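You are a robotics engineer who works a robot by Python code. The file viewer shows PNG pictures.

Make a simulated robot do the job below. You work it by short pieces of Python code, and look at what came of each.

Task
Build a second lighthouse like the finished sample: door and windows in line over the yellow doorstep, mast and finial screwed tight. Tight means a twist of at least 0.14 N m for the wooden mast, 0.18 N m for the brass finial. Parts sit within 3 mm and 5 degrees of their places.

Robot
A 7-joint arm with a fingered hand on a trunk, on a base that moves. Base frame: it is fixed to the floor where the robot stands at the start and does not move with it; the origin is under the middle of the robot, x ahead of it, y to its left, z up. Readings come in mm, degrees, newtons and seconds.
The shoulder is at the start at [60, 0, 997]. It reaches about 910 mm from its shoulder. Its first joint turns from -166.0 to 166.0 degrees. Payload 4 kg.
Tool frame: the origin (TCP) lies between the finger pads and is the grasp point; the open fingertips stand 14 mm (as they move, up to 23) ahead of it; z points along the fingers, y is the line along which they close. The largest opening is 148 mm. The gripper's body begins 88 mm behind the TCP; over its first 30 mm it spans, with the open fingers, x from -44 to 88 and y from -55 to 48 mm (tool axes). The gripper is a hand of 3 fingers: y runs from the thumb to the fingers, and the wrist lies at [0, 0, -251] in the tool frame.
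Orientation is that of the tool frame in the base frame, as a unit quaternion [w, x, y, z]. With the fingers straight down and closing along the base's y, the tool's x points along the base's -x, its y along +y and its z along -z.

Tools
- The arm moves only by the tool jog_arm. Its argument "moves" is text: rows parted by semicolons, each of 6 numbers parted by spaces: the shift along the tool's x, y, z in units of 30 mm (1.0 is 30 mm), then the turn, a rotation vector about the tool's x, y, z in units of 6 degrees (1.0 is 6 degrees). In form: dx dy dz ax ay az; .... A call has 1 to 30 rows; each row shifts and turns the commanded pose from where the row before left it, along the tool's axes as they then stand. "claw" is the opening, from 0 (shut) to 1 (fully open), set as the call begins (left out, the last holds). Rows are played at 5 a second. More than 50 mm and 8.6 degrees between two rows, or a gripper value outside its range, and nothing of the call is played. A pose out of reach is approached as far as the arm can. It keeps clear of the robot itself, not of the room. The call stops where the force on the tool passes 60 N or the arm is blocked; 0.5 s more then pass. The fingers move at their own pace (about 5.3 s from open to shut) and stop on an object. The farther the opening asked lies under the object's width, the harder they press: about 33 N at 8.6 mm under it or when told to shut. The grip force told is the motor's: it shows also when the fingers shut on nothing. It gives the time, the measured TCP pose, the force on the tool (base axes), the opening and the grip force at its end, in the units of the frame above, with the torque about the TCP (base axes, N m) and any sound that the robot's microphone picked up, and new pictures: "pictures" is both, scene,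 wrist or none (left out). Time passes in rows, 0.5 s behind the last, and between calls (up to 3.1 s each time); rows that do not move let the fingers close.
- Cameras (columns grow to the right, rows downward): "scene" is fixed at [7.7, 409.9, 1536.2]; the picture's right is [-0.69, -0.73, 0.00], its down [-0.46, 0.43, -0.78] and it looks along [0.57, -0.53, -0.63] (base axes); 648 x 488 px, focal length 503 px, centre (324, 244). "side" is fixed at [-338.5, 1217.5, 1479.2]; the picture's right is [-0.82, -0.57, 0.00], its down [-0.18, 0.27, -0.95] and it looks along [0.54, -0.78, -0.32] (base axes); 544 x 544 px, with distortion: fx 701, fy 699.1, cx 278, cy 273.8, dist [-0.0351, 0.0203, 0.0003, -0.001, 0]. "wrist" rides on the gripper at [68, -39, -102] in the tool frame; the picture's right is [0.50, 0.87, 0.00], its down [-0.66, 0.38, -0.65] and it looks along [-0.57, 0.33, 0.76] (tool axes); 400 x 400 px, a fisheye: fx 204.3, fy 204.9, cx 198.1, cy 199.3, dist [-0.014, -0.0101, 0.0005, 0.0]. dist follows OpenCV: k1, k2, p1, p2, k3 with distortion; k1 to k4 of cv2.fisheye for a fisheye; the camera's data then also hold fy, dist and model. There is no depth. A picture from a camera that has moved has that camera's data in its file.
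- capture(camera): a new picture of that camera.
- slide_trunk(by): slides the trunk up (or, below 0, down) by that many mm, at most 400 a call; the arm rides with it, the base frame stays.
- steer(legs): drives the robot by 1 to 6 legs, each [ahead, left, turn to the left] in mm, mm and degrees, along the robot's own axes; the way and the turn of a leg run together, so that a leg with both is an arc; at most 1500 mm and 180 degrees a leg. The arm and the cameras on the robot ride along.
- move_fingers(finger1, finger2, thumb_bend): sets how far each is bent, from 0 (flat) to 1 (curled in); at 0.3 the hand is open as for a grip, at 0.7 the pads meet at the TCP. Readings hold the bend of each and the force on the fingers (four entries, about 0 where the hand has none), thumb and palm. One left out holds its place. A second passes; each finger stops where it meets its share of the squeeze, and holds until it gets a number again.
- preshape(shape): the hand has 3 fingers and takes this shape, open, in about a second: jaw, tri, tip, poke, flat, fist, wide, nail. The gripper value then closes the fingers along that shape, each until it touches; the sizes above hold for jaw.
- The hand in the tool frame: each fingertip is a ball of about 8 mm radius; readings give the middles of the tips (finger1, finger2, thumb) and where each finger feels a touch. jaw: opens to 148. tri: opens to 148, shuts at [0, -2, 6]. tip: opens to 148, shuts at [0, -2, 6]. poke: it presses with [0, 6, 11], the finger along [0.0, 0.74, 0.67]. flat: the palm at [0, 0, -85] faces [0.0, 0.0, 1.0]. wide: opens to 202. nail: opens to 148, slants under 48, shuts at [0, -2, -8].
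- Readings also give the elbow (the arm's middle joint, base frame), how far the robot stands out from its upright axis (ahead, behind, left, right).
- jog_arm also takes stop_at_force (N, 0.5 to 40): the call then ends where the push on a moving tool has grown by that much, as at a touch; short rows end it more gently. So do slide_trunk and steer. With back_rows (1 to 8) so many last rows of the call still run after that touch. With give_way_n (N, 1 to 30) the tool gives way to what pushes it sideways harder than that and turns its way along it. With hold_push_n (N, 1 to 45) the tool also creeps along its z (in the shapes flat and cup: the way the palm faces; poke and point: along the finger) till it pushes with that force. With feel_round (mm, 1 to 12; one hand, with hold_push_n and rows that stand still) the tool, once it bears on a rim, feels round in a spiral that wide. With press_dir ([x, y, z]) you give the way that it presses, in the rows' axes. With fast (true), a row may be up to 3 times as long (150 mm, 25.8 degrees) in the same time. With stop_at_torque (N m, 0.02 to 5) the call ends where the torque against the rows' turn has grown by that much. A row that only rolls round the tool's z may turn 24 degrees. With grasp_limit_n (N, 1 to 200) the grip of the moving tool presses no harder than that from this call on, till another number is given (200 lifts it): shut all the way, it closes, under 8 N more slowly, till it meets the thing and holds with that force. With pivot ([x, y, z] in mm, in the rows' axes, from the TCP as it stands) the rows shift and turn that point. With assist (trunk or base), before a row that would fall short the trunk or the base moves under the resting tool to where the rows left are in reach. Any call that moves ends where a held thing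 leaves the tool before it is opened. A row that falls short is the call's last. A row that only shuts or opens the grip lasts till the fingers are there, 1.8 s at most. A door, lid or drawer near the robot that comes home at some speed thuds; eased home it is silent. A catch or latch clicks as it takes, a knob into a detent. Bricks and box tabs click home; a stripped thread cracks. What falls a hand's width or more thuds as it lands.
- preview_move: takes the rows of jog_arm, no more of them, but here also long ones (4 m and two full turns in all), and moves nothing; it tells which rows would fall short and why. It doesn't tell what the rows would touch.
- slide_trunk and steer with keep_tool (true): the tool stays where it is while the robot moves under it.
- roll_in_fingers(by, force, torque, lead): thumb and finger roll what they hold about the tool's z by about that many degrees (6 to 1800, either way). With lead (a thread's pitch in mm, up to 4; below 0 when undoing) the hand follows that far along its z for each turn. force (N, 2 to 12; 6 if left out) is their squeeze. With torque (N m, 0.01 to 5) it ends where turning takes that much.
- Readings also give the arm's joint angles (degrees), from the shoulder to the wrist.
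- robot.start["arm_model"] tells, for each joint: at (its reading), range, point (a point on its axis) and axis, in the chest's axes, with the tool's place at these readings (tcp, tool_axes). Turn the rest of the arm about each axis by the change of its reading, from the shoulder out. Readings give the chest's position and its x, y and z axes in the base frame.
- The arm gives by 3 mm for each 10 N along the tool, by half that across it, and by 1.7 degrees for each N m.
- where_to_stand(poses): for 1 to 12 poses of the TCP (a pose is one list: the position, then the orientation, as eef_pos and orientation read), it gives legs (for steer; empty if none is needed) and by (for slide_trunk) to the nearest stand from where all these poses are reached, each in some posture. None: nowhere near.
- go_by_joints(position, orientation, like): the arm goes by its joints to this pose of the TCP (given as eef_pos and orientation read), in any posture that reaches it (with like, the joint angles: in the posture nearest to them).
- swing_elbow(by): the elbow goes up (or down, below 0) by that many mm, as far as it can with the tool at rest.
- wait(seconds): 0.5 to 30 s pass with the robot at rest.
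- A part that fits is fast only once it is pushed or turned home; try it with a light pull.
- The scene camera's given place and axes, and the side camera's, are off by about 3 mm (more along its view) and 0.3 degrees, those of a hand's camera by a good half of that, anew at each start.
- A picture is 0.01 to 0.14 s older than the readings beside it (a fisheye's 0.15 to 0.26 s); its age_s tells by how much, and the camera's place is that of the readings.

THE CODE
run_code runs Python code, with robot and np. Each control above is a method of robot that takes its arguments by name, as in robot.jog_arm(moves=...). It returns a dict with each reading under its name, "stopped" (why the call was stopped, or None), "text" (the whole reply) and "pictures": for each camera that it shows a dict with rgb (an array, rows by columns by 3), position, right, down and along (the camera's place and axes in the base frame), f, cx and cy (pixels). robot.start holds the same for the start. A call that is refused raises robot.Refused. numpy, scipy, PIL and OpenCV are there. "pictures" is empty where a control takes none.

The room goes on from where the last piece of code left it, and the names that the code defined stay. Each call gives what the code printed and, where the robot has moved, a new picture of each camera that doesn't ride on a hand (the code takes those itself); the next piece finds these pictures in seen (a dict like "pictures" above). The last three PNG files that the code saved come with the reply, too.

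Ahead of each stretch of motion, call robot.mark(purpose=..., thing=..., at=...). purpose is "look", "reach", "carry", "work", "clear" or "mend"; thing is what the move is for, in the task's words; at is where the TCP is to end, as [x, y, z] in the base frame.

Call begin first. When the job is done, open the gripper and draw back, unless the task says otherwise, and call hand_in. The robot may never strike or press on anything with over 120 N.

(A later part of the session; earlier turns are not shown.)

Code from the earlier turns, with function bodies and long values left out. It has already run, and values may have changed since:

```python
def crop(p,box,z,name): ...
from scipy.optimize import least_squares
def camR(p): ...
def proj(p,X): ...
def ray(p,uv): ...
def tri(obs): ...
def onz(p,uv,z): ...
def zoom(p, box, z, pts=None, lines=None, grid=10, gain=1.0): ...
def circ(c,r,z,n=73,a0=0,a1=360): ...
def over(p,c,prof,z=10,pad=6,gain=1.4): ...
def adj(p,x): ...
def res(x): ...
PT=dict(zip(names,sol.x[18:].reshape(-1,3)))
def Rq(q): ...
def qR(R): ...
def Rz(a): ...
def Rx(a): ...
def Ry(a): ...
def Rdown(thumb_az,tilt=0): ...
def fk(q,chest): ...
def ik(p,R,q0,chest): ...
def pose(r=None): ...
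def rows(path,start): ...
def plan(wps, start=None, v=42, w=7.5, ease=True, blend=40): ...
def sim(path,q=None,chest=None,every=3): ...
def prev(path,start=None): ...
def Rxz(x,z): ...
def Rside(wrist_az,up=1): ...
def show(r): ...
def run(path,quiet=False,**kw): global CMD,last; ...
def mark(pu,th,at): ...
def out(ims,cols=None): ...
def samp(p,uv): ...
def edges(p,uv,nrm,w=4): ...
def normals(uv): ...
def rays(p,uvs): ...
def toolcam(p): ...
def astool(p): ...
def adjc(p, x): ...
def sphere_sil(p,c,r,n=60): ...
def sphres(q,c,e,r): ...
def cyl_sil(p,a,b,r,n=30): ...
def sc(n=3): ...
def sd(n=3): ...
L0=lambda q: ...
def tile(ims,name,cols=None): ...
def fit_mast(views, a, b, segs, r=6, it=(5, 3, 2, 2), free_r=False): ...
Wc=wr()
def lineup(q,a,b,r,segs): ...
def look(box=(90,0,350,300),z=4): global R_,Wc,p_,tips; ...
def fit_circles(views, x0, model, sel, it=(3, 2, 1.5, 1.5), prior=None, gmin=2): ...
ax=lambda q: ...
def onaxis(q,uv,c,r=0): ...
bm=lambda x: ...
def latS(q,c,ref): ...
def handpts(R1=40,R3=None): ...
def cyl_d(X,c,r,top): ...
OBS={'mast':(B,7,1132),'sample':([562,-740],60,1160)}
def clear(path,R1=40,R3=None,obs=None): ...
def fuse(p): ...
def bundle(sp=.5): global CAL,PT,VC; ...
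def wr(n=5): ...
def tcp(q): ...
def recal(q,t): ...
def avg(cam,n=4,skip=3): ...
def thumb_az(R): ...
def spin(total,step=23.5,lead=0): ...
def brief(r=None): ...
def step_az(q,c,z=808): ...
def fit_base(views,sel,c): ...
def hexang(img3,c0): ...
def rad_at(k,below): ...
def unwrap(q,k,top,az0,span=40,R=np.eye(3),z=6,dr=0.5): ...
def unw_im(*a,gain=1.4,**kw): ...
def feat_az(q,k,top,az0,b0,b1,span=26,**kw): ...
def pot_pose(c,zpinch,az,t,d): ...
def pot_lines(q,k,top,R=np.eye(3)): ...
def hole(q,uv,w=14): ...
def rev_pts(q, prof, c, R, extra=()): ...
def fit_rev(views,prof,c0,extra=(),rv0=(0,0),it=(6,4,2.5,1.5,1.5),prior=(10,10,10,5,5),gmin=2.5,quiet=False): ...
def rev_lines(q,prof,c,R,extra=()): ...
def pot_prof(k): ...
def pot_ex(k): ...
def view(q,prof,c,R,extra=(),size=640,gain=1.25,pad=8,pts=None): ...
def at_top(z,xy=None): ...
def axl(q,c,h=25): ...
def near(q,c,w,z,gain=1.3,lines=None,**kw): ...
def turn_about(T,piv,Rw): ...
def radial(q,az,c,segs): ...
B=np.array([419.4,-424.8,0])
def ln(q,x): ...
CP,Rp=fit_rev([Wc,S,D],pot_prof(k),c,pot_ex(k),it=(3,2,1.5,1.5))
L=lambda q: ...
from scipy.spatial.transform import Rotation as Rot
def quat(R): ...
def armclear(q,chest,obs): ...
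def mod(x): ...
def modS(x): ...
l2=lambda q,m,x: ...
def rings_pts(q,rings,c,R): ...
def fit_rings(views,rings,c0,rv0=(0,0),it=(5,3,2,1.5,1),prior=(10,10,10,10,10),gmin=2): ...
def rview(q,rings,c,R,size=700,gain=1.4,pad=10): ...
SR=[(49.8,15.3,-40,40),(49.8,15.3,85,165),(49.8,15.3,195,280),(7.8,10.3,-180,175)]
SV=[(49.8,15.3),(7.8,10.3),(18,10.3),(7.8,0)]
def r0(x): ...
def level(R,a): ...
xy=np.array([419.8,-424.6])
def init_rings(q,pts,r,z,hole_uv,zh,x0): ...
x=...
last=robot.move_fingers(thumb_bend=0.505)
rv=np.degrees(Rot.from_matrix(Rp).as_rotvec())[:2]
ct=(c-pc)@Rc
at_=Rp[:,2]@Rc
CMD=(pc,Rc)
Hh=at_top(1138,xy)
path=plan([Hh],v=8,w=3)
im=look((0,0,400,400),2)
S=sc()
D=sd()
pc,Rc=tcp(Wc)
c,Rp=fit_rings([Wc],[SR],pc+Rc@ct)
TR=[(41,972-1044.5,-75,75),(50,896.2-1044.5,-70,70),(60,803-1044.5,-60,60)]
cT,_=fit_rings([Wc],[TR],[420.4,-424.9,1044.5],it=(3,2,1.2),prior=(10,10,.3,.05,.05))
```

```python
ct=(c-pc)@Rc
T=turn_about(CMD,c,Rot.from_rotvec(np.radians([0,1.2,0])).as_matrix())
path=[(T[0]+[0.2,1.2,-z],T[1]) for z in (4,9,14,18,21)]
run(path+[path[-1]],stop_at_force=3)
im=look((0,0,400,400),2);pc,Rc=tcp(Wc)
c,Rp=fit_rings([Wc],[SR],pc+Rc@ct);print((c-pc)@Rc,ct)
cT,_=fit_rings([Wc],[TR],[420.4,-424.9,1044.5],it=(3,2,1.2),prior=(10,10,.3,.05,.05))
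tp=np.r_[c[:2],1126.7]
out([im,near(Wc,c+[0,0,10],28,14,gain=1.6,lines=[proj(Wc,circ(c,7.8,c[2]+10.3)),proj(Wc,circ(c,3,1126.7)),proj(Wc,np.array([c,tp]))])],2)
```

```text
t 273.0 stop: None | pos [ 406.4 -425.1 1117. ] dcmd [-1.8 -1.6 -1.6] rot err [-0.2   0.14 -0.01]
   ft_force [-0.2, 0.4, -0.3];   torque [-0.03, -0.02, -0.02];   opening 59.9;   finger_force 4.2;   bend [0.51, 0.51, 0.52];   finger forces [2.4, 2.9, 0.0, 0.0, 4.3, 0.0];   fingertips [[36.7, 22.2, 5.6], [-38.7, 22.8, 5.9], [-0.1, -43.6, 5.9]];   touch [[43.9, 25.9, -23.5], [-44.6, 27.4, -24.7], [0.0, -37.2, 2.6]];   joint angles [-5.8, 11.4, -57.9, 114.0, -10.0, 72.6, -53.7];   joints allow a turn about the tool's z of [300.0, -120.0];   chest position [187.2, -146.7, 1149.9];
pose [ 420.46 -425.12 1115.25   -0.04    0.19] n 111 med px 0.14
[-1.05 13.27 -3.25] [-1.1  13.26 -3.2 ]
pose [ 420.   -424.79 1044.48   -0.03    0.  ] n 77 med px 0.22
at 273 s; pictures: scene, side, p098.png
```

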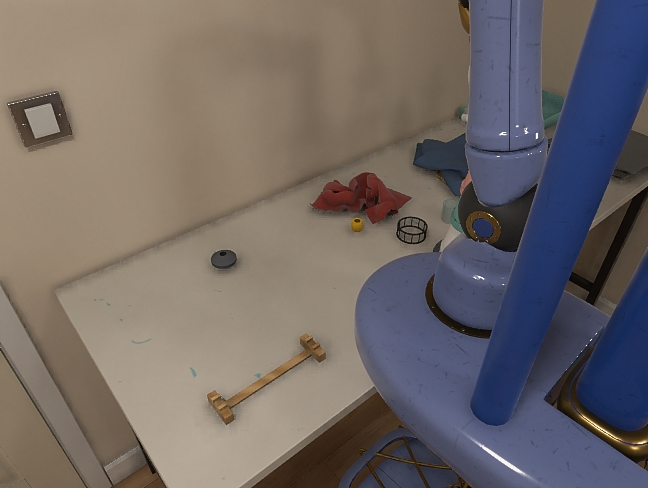

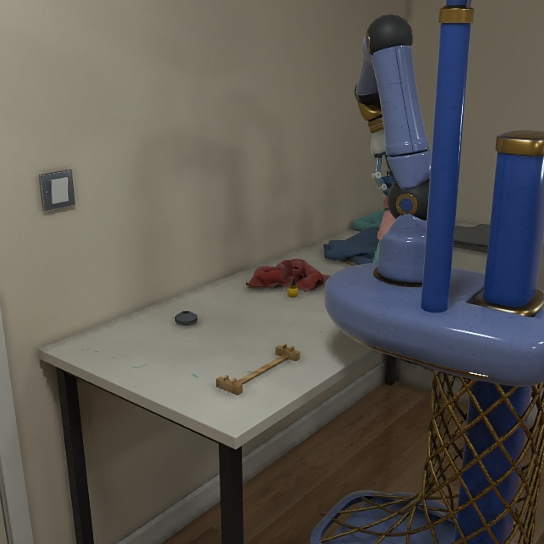

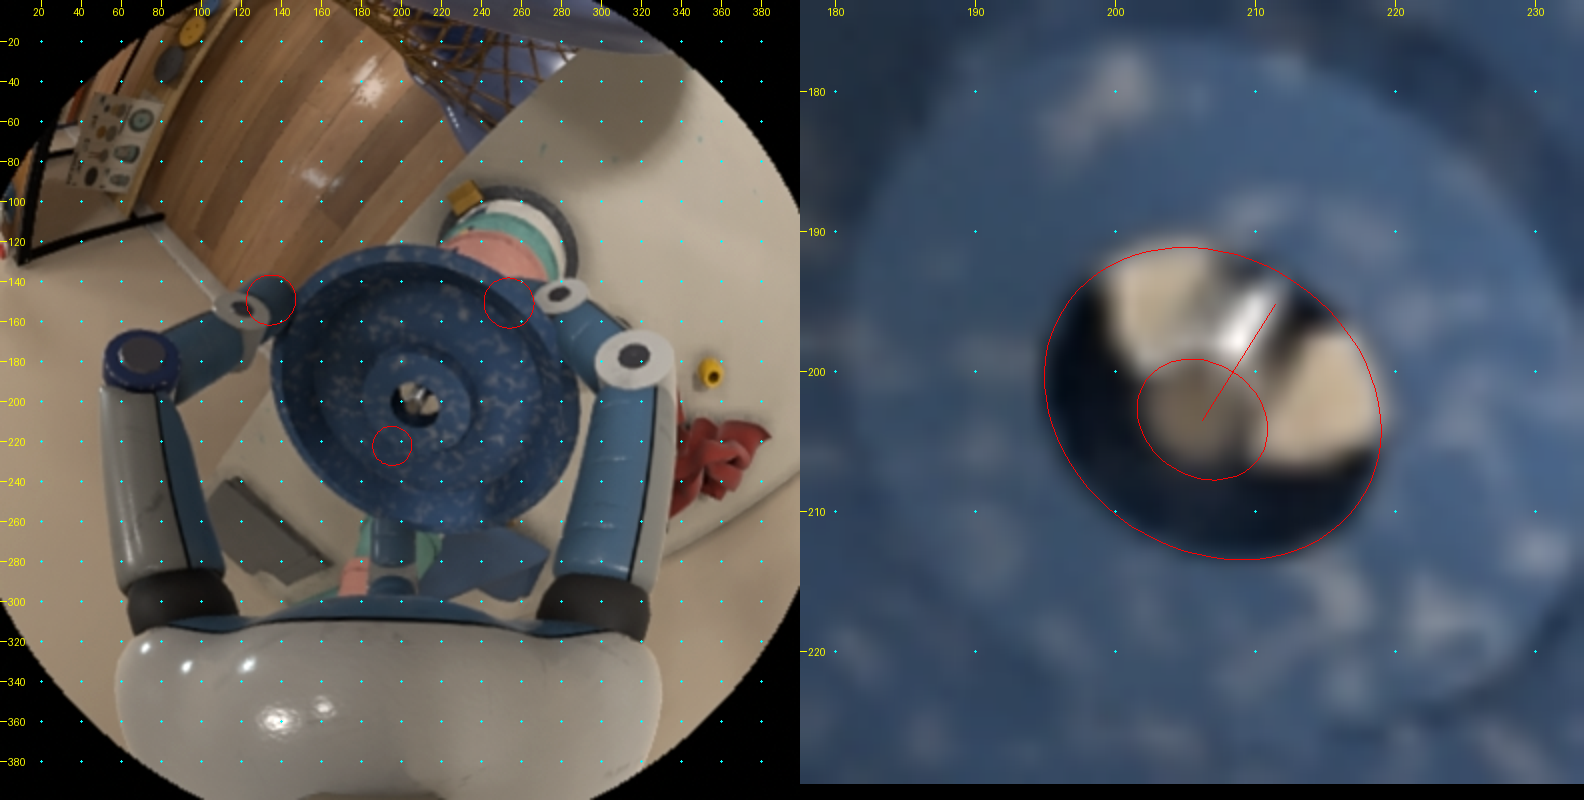

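```python
p,R=CMD
path=[(p+[-0.2,0,-z],R) for z in (3,6,9,12,16,21,28,35,42,49,55,60,64,67,69,71,72)]
run(path,stop_at_force=3)
im=look((0,0,400,400),2);pc,Rc=tcp(Wc)
c,Rp=fit_rings([Wc],[SR[:3]],pc+Rc@ct);print((c-pc)@Rc,ct)
out([im,rview(Wc,SV,c,Rp)],2)
```

```text
t 277.7 stop: stopped in row 17: the force on the tool changed by as much as was asked; the commanded pose now lies on the row's line, as far along as the tool got | pos [ 406.5 -424.9 1044.8] dcmd [-1.5 -1.4 -1.8] rot err [-0.2   0.14 -0.01]
   ft_force [-1.2, -0.3, 1.7];   torque [0.0, 0.02, -0.01];   opening 59.6;   finger_force 4.2;   bend [0.51, 0.51, 0.52];   finger forces [1.7, 2.2, 0.0, 0.1, 3.8, 0.1];   fingertips [[37.1, 21.0, 6.3], [-38.5, 21.8, 6.2], [0.4, -42.2, 7.1]];   touch [[44.1, 26.2, -25.6], [-44.8, 26.5, -27.0], [-0.4, -38.4, 2.3]];   joint angles [-0.2, 19.9, -53.9, 120.2, -4.0, 59.9, -56.5];   joints allow a turn about the tool's z of [300.0, -130.0];   chest position [186.9, -146.6, 1149.9];   stopped in row 17 the force on the tool changed by as much as was asked; the commanded pose now lies on the row's line, as far along as the tool got;
pose [ 420.69 -423.76 1044.44   -0.02    0.01] n 49 med px 0.09
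[-0.98 13.45 -4.42] [-1.1  13.26 -3.2 ]
at 278 s; pictures: scene, side, p099.png
```

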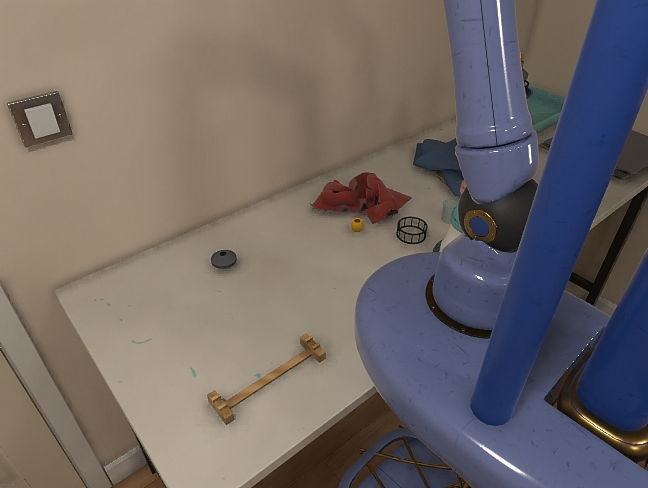

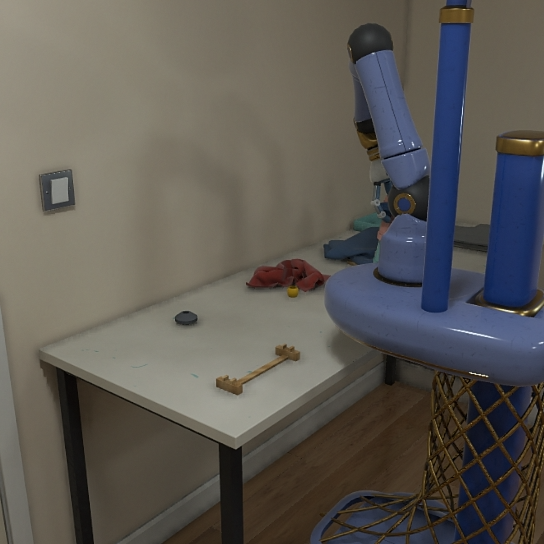

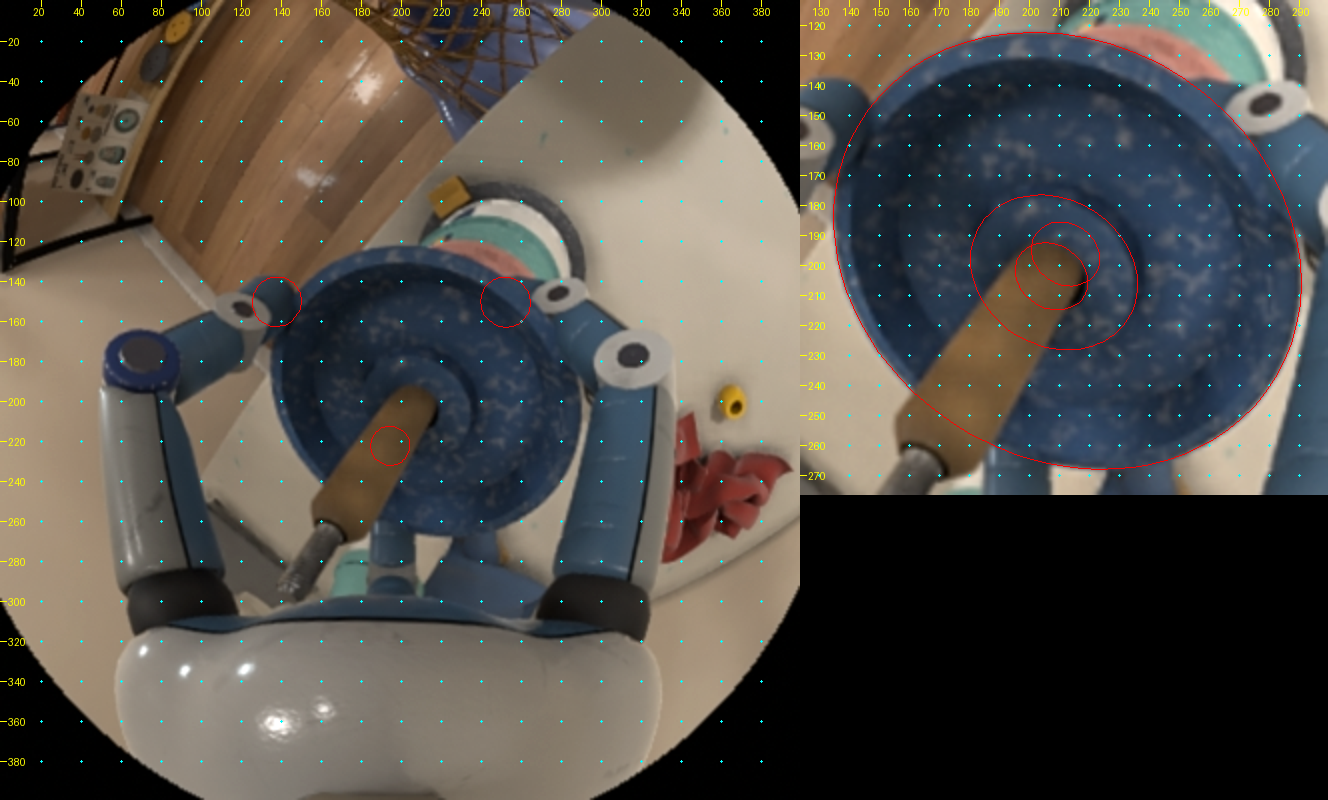

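```python
VC['T9']=Wc
mark('clear','blue saucer',pose()[0])
last=robot.move_fingers(finger1=0.35,finger2=0.35,thumb_bend=0.43);show(last)
im=look((0,0,400,400),2);pc,Rc=tcp(Wc)
CS,Rp=fit_rings([Wc],[SR[:3]],c)
for t in last['fingertips']:
    l=(pc+Rc@np.array(t)-CS);print(np.hypot(*l[:2]).round(1),l[2].round(1),np.degrees(np.arctan2(l[1],l[0])).round())
from PIL import Image,ImageDraw
def topview(q,c,z,w=90,s=4,gain=1.3,rings=()):
    g=np.arange(-w*s,w*s)/s;XX,YY=np.meshgrid(c[0]+g,c[1]-g);P_=np.stack([XX,YY,np.full_like(XX,z)],-1)
    a=samp(q,proj(q,P_.reshape(-1,3)).reshape(*XX.shape,2));im=Image.fromarray(np.clip(a*gain,0,255).astype(np.uint8));d=ImageDraw.Draw(im)
    for r in rings:d.ellipse([(w-r)*s,(w-r)*s,(w+r)*s,(w+r)*s],outline='cyan')
    return im
out([im,topview(VC['T4'],PT['bead'],783,rings=(15,30,45)),topview(VC['S2'],PT['bead'],783,rings=(15,30,45))],3)
```

```text
t 278.9 stop: None | pos [ 408.9 -425.1 1043.6] dcmd [ 2.4 -0.2 -1.2] rot err [0. 0. 0.]
   ft_force [-0.2, 0.1, 0.8];   mean force [0.07, 0.12, 0.27];   torque [0.0, 0.0, 0.0];   opening 91.1;   finger_force 0.0;   bend [0.39, 0.39, 0.42];   finger forces [0.0, 0.0, 0.0, 0.0, 0.0, 0.0];   fingertips [[56.3, 31.7, 4.6], [-57.1, 33.4, 6.2], [0.0, -58.3, 5.7]];   joint angles [-0.2, 20.0, -53.8, 120.1, -3.9, 60.0, -56.5];   chest position [187.0, -146.6, 1149.9];
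pose [ 420.82 -424.06 1043.35    0.04    0.07] n 51 med px 0.10
59.2 -15.4 81.0
58.3 -17.4 -69.0
68.5 18.5 -176.0
at 279 s; pictures: scene, side, p100.png
```

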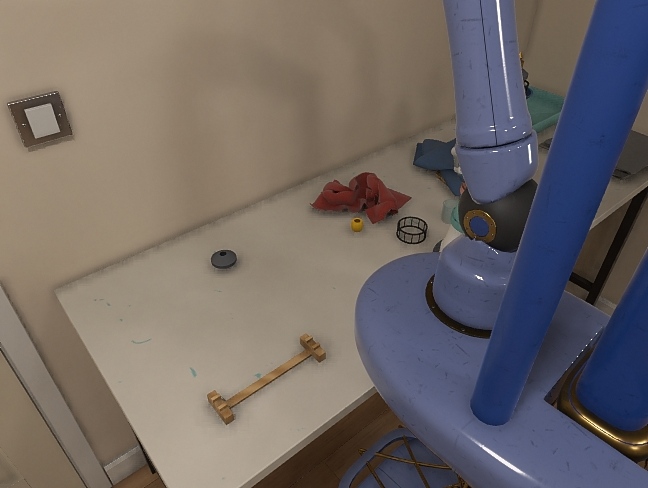

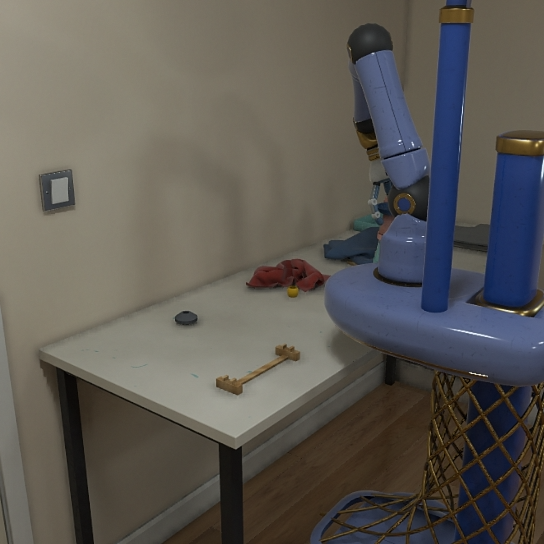

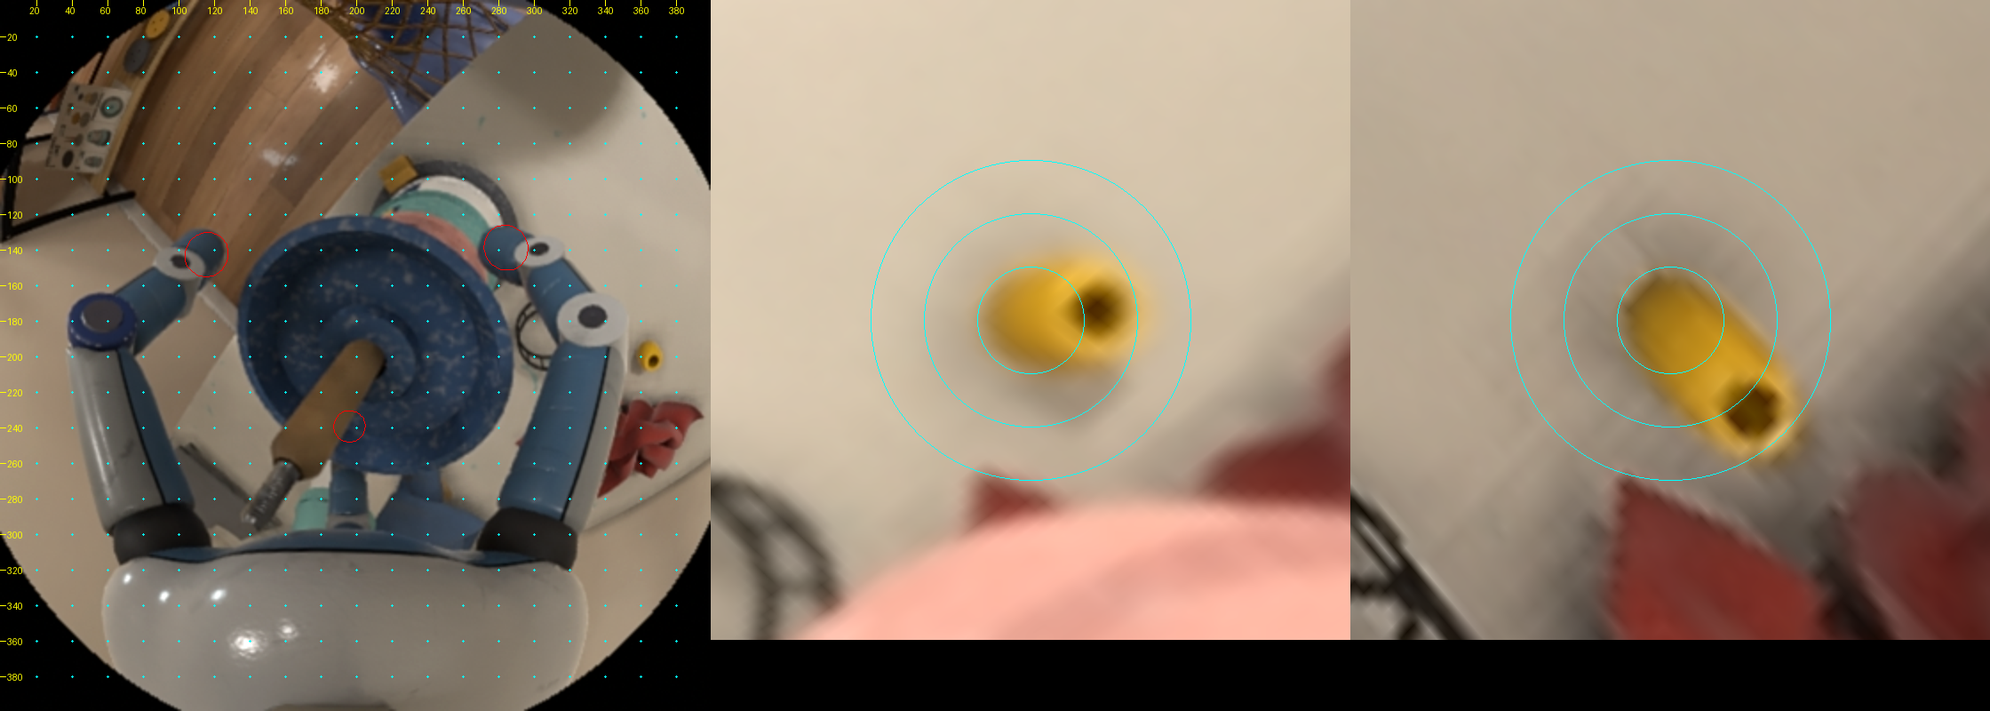

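```python
OBS={'mast':(B,7,1127),'saucer':(B,50,1060),'sample':OBS['sample']}
CMD=(pc,pose()[1]);R0=CMD[1]
U=(pc+[22,0,105],Rdown(185,-12))
path=plan([(pc+[3,0,50],R0),U],v=22)
print(len(path))
mark('clear','blue saucer',U[0])
run(path,claw=0.86,quiet=True);print(last['stopped'],last['ft_force'],last['opening'])
H=(np.r_[PT['bead'][:2],835],Rdown(185))
path=plan([((530,-385,1150),Rdown(185,-4)),((672,-338,950),Rdown(185)),H])
print(len(path));clear(path,70);sim(path,every=5)
mark('reach','yellow bead',np.r_[PT['bead'][:2],800])
run(path+[H,H],claw=0.3)
im=look((0,0,400,400),2);pc,Rc=tcp(Wc);S=sc();D=sd()
out([im,near(Wc,PT['bead']-[0,0,12],35,11)],2)
```

```text
7
None [0.0, 1.0, -0.4] 124.5
14
mast min clearance 22 at row 2; saucer min clearance 48 at row 5; sample min clearance 185 at row 0; 
0 [ 442. -419. 1150.] [ -5.   4. -55. 110.  -6.  74. -53.] 0.0 elbow [ 292. -173. 1485.]
5 [ 581. -368. 1078.] [ -6.  19. -46. 108.  13.  61. -50.] 0.0 elbow [ 380. -159. 1461.]
10 [ 674. -338.  914.] [  0.  43. -32. 103.  31.  44. -54.] 0.0 elbow [ 497. -166. 1377.]
13 [ 678. -337.  835.] [  4.  52. -26. 101.  36.  36. -57.] 0.0 elbow [ 531. -183. 1332.]
t 284.0 stop: None | pos [ 676.6 -337.8  837. ] dcmd [-1.8 -1.   2. ] rot err [ 0.16  0.01 -0.22]
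   ft_force [-0.3, 0.4, 0.4];   mean force [0.44, -0.03, -0.15];   torque [0.0, 0.0, 0.01];   opening 44.8;   finger_force 0.1;   bend [0.58, 0.58, 0.58];   finger forces [0.0, 0.1, 0.0, 0.0, 0.0, 0.0];   fingertips [[25.6, 15.4, 5.5], [-26.1, 14.5, 5.9], [-0.4, -29.4, 6.0]];   joint angles [4.0, 51.7, -26.7, 101.3, 37.0, 36.1, -57.5];   joints allow a turn about the tool's z of [250.0, -190.0];   chest position [187.1, -146.5, 1149.5];
at 284 s; pictures: scene, side, p101.png
```

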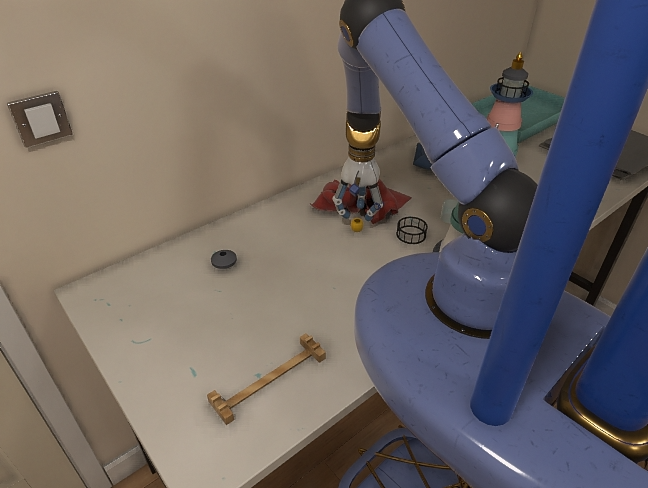

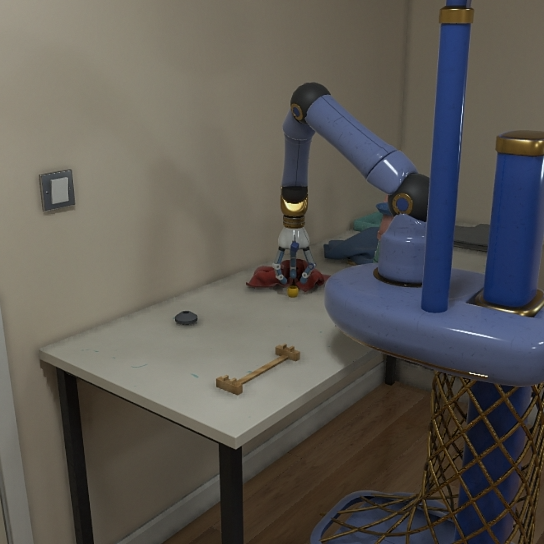

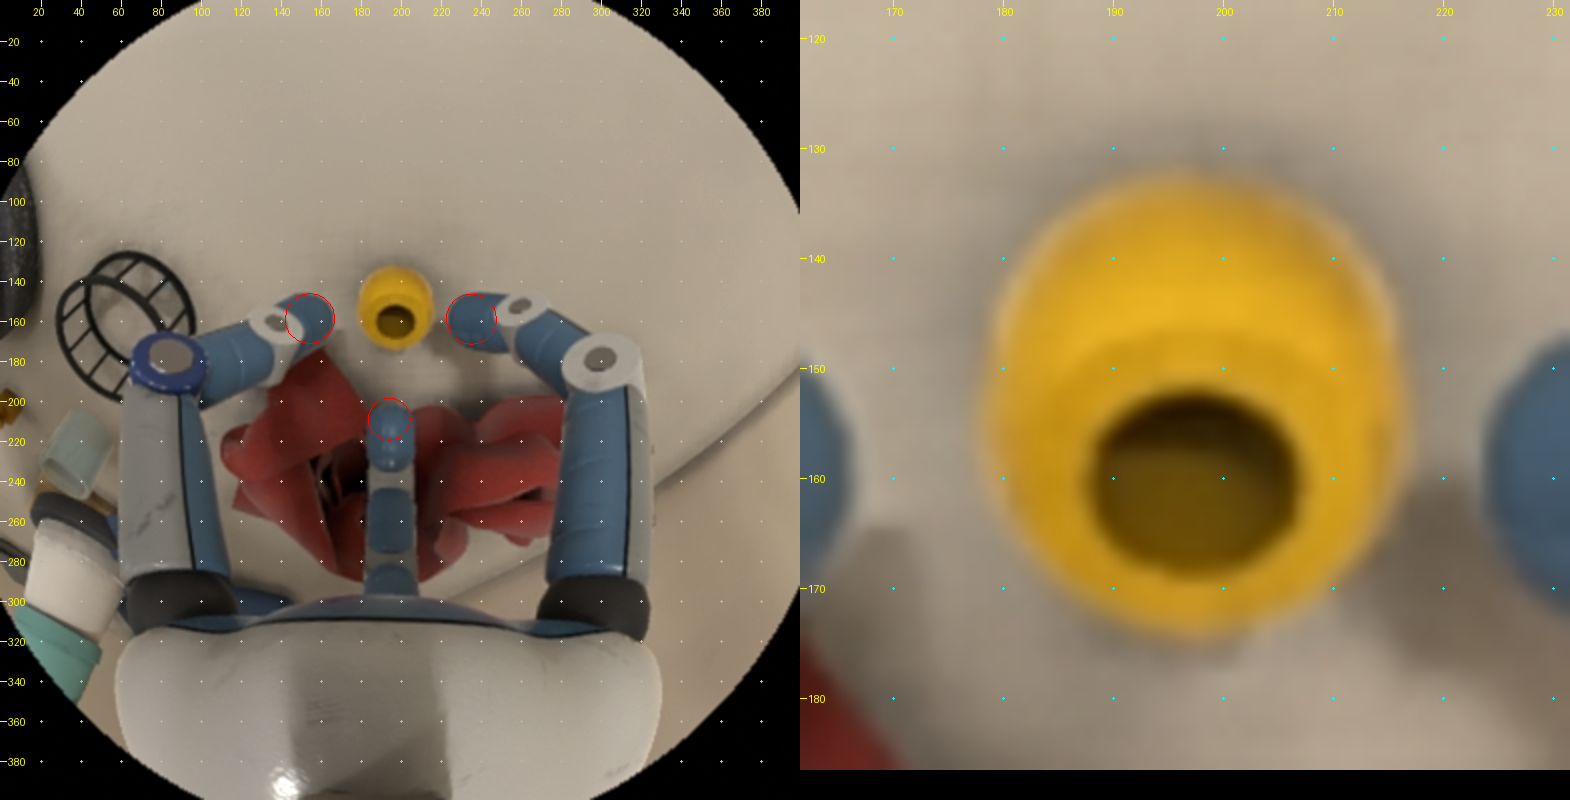

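```python
VC['T10']=Wc
X,e=tri([(Wc,(197.3,160.6)),(VC['T2'],(265.2,180.2)),(VC['S2'],(356.6,220.1)),(VC['T4'],hole(VC['T4'],(237,93),6))]);print(X,e)
BR=[(7.8,28,-180,175),(12,28,110,250)];BV=[(7.8,28),(12,28),(15,14),(12,0)]
c,Rp=fit_rings([Wc],[BR],[X[0],X[1],780.3],it=(2,1.5,1),prior=(10,10,.5,.1,.1))
print((c-pc)@Rc,pc)
out(rview(Wc,BV,c,Rp))
CMD=(pc,Rc);G=(np.r_[c[:2],800.6],Rdown(185))
run(plan([G],v=14)+[G]);im=look((100,80,300,280),4);pc,Rc=tcp(Wc)
c,Rp=fit_rings([Wc],[BR],c,it=(3,2,1.5,1),prior=(10,10,.5,.1,.1));print((c+[0,0,14]-pc)@Rc)
out([im,rview(Wc,BV,c,Rp)],2)
```

```text
[ 678.84 -336.81  807.02] [array([ 0.7, -0.8]), array([0.2, 0.6]), array([0. , 0.5]), array([0. , 0.3])]
pose [ 678.93 -337.8   779.3     0.02    0.01] n 101 med px 0.26
[-0.24  1.87 58.38] [ 677.02 -337.79  837.68]
t 285.4 stop: None | pos [ 680.3 -336.3  798.5] dcmd [ 1.4  1.5 -2.1] rot err [ 0.16  0.01 -0.22]
   ft_force [0.1, -0.8, 0.3];   torque [0.01, 0.0, 0.0];   opening 44.8;   finger_force 0.1;   bend [0.58, 0.58, 0.58];   finger forces [0.0, 0.0, 0.1, 0.0, 0.0, 0.0];   fingertips [[25.6, 15.4, 5.5], [-26.1, 14.5, 5.9], [-0.4, -29.4, 6.0]];   joint angles [5.3, 57.0, -24.7, 99.1, 40.1, 33.1, -59.4];   joints allow a turn about the tool's z of [250.0, -190.0];   chest position [188.1, -146.9, 1149.0];
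pose [ 678.33 -337.16  778.75   -0.01   -0.  ] n 104 med px 0.30
[-0.15 -1.4   6.47]
at 285 s; pictures: scene, side, p102.png, p103.png
```

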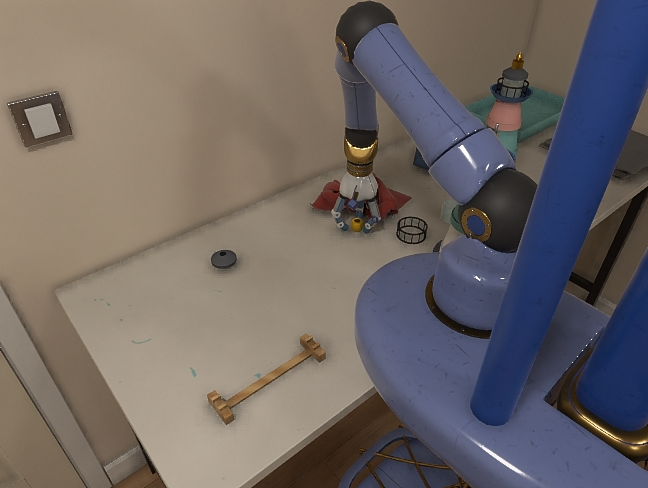

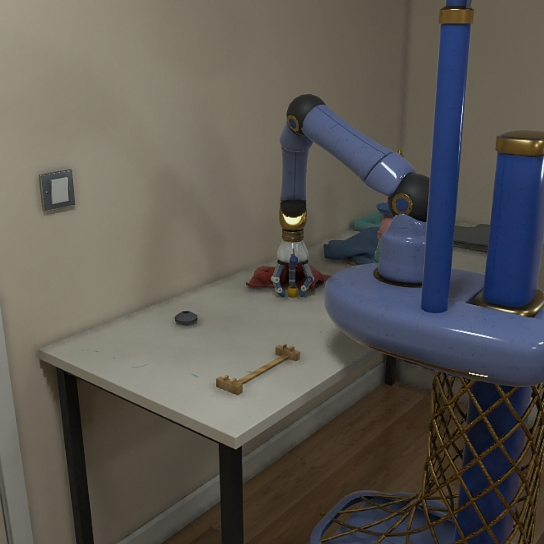

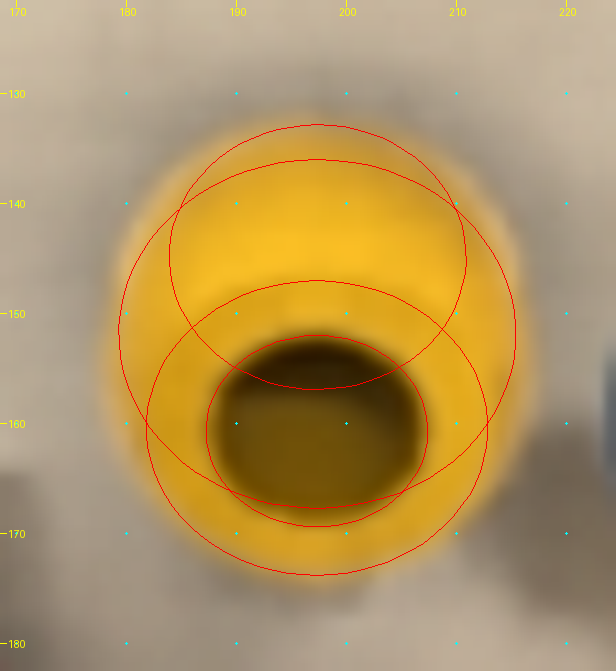

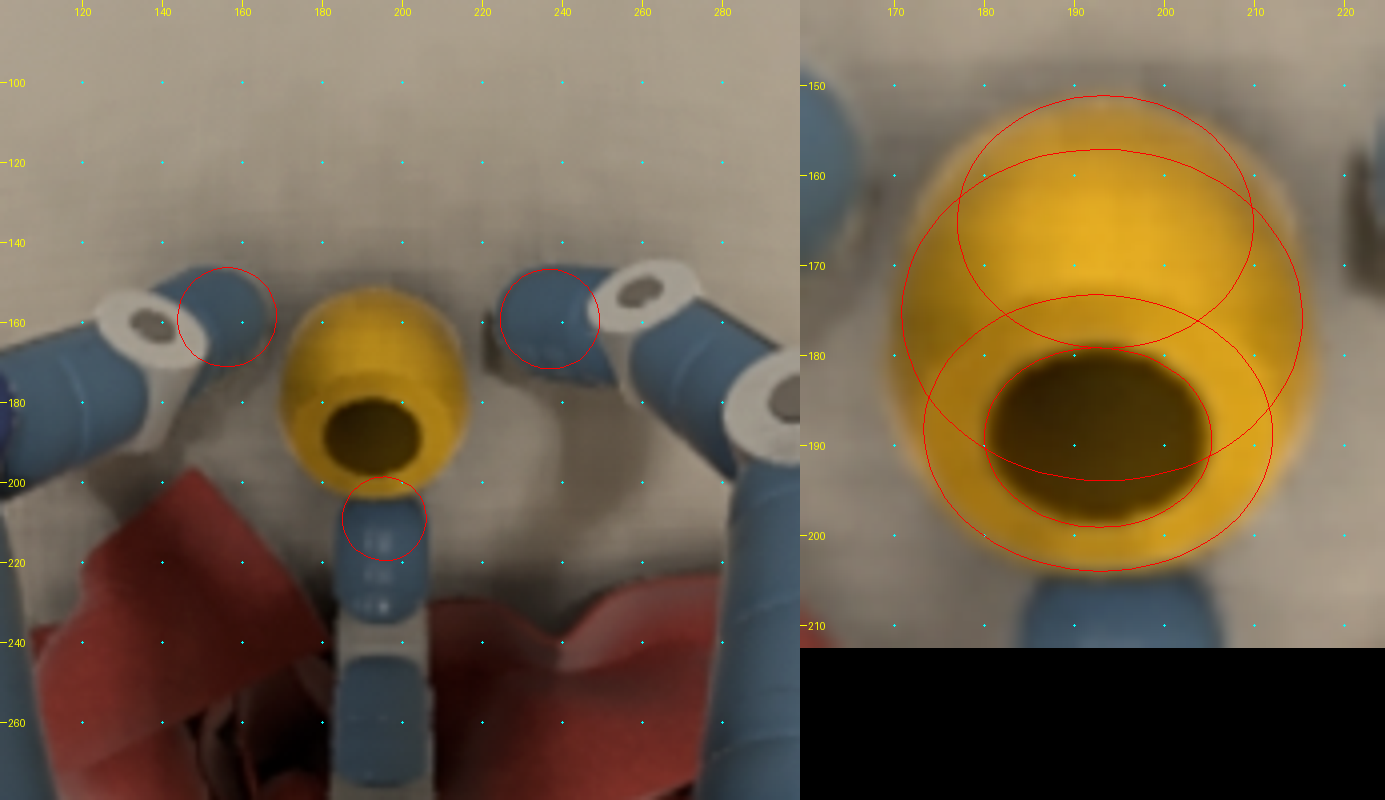

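```python
BR=[(7.5,27,-180,175),(12.3,27,110,250),(12,0,-50,50)];BV=[(7.5,27),(12.3,27),(15.7,13.5),(12,0)]
run([CMD]*4,claw=0.1,grasp_limit_n=6)
im=look((100,80,300,280),4);pc,Rc=tcp(Wc)
c,Rp=fit_rings([Wc],[BR],c+[0,0,1],it=(4,3,2,1.5,1),prior=(10,10,.5,8,8));print((c-pc)@Rc)
out([im,rview(Wc,BV,c,Rp)],2)
```

```text
t 286.8 stop: None | pos [ 680.3 -336.2  798.6] dcmd [ 1.4  1.6 -2. ] rot err [ 0.16  0.01 -0.06]
   ft_force [0.1, 0.0, -0.6];   mean force [-0.1, -0.08, 0.2];   torque [0.02, 0.03, -0.04];   opening 28.4;   finger_force 5.9;   bend [0.63, 0.63, 0.62];   finger forces [4.6, 4.6, 0.0, 0.0, 4.5, 0.0];   fingertips [[18.3, 10.5, 6.6], [-18.9, 11.3, 5.5], [0.2, -20.7, 4.8]];   touch [[13.0, 6.7, 5.9], [-13.5, 7.8, 6.1], [-0.7, -15.9, 4.9]];   joint angles [5.3, 56.9, -24.7, 99.1, 40.1, 33.1, -59.5];   joints allow a turn about the tool's z of [250.0, -190.0];   chest position [188.1, -146.9, 1149.0];
pose [ 680.31 -337.7   782.13   -0.05   -0.33] n 122 med px 0.13
[-0.96  0.53 17.16]
at 287 s; pictures: scene, side, p104.png
```

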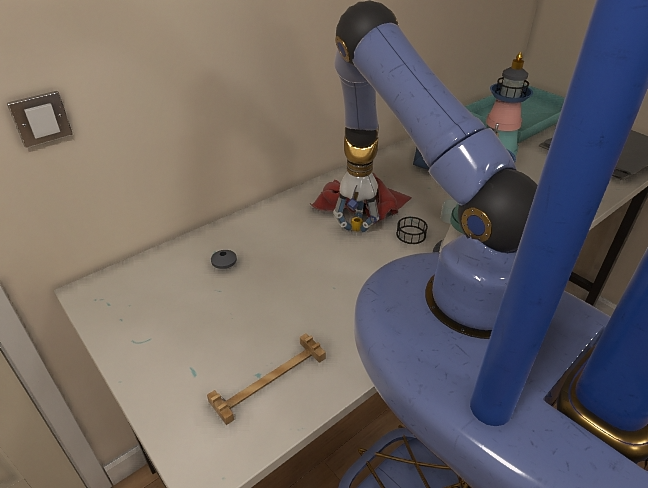

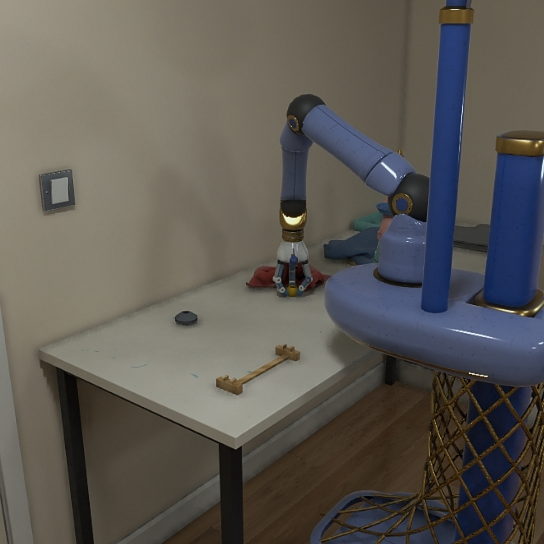

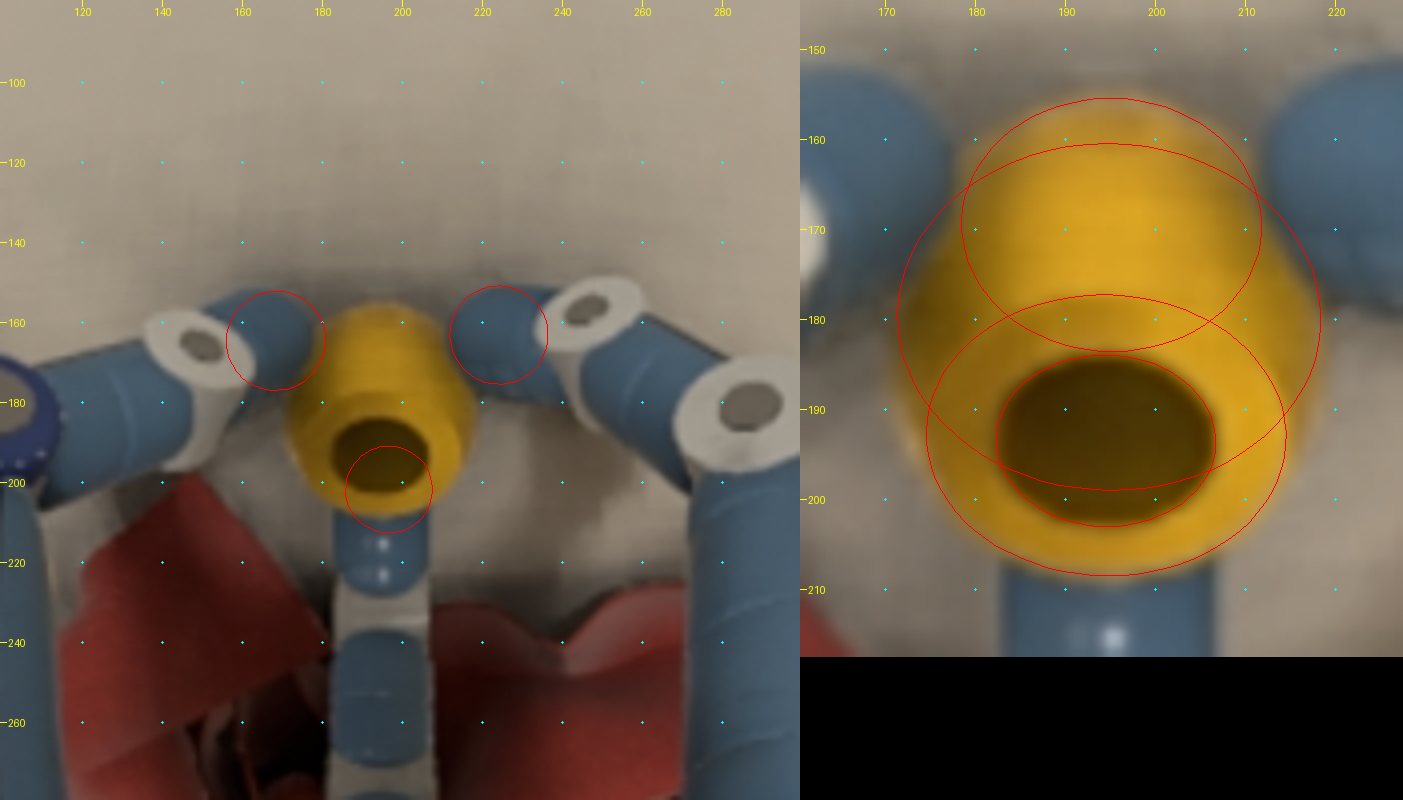

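```python
ct=np.array([-0.4,0.2,18.0]);CMD=(pc,Rc);Rh=Rdown(185);xy=np.array([420,-424.4])
Hh=at_top(1153,xy)
path=plan([(pc+[-3,0,70],Rc),((590,-365,1090),Rh),(Hh[0]+[60,22,14],Rh),Hh],v=40)
print(len(path));clear(path,22)
mark('carry','yellow bead',at_top(1054.5,xy)[0])
run(path+[Hh,Hh])
im=look((0,0,400,400),2);pc,Rc=tcp(Wc)
c,Rp=fit_rings([Wc],[BR],pc+Rc@ct,it=(4,3,2,1.5,1),prior=(1,1,5,8,8));print((c-pc)@Rc)
cS,_=fit_rings([Wc],[[(49.8,15.3,-100,100)]],[420.7,-424,1044.3],it=(4,3,2,1),prior=(10,10,3,.1,.1))
tp=np.r_[c[:2],1126.7]
out([im,rview(Wc,BV,c,Rp,size=600),near(Wc,tp,24,14,gain=1.4,lines=[proj(Wc,circ(c,3,1126.7)),proj(Wc,circ(c,7,1100)),proj(Wc,circ(c,7,1054.6))])],3)
```

```text
16
mast min clearance 32 at row 15; saucer min clearance 79 at row 10; sample min clearance 213 at row 15; 
t 290.5 stop: None | pos [ 418.9 -424.7 1170.8] dcmd [-0.9 -0.7 -0.2] rot err [ 0.08 -0.08 -0.06]
   ft_force [0.5, 0.4, -0.8];   mean force [0.0, -0.36, -0.51];   torque [0.0, -0.04, -0.01];   opening 28.2;   finger_force 6.0;   bend [0.63, 0.63, 0.62];   finger forces [4.6, 4.7, 0.0, 0.1, 4.5, 0.0];   fingertips [[18.3, 10.5, 6.6], [-18.9, 11.3, 5.5], [0.2, -20.7, 4.8]];   touch [[13.0, 6.6, 7.1], [-12.6, 8.5, 5.7], [-1.2, -16.0, 5.1]];   joint angles [-4.7, -9.6, -56.9, 113.0, -8.2, 72.4, -54.2];   joints allow a turn about the tool's z of [230.0, -170.0];   chest position [187.9, -146.9, 1149.3];
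pose [ 419.6  -424.11 1154.85    0.48   -0.95] n 123 med px 0.06
[-0.07  0.39 16.07]
pose [ 420.08 -423.98 1044.35    0.     -0.  ] n 42 med px 0.06
at 291 s; pictures: scene, side, p105.png
```

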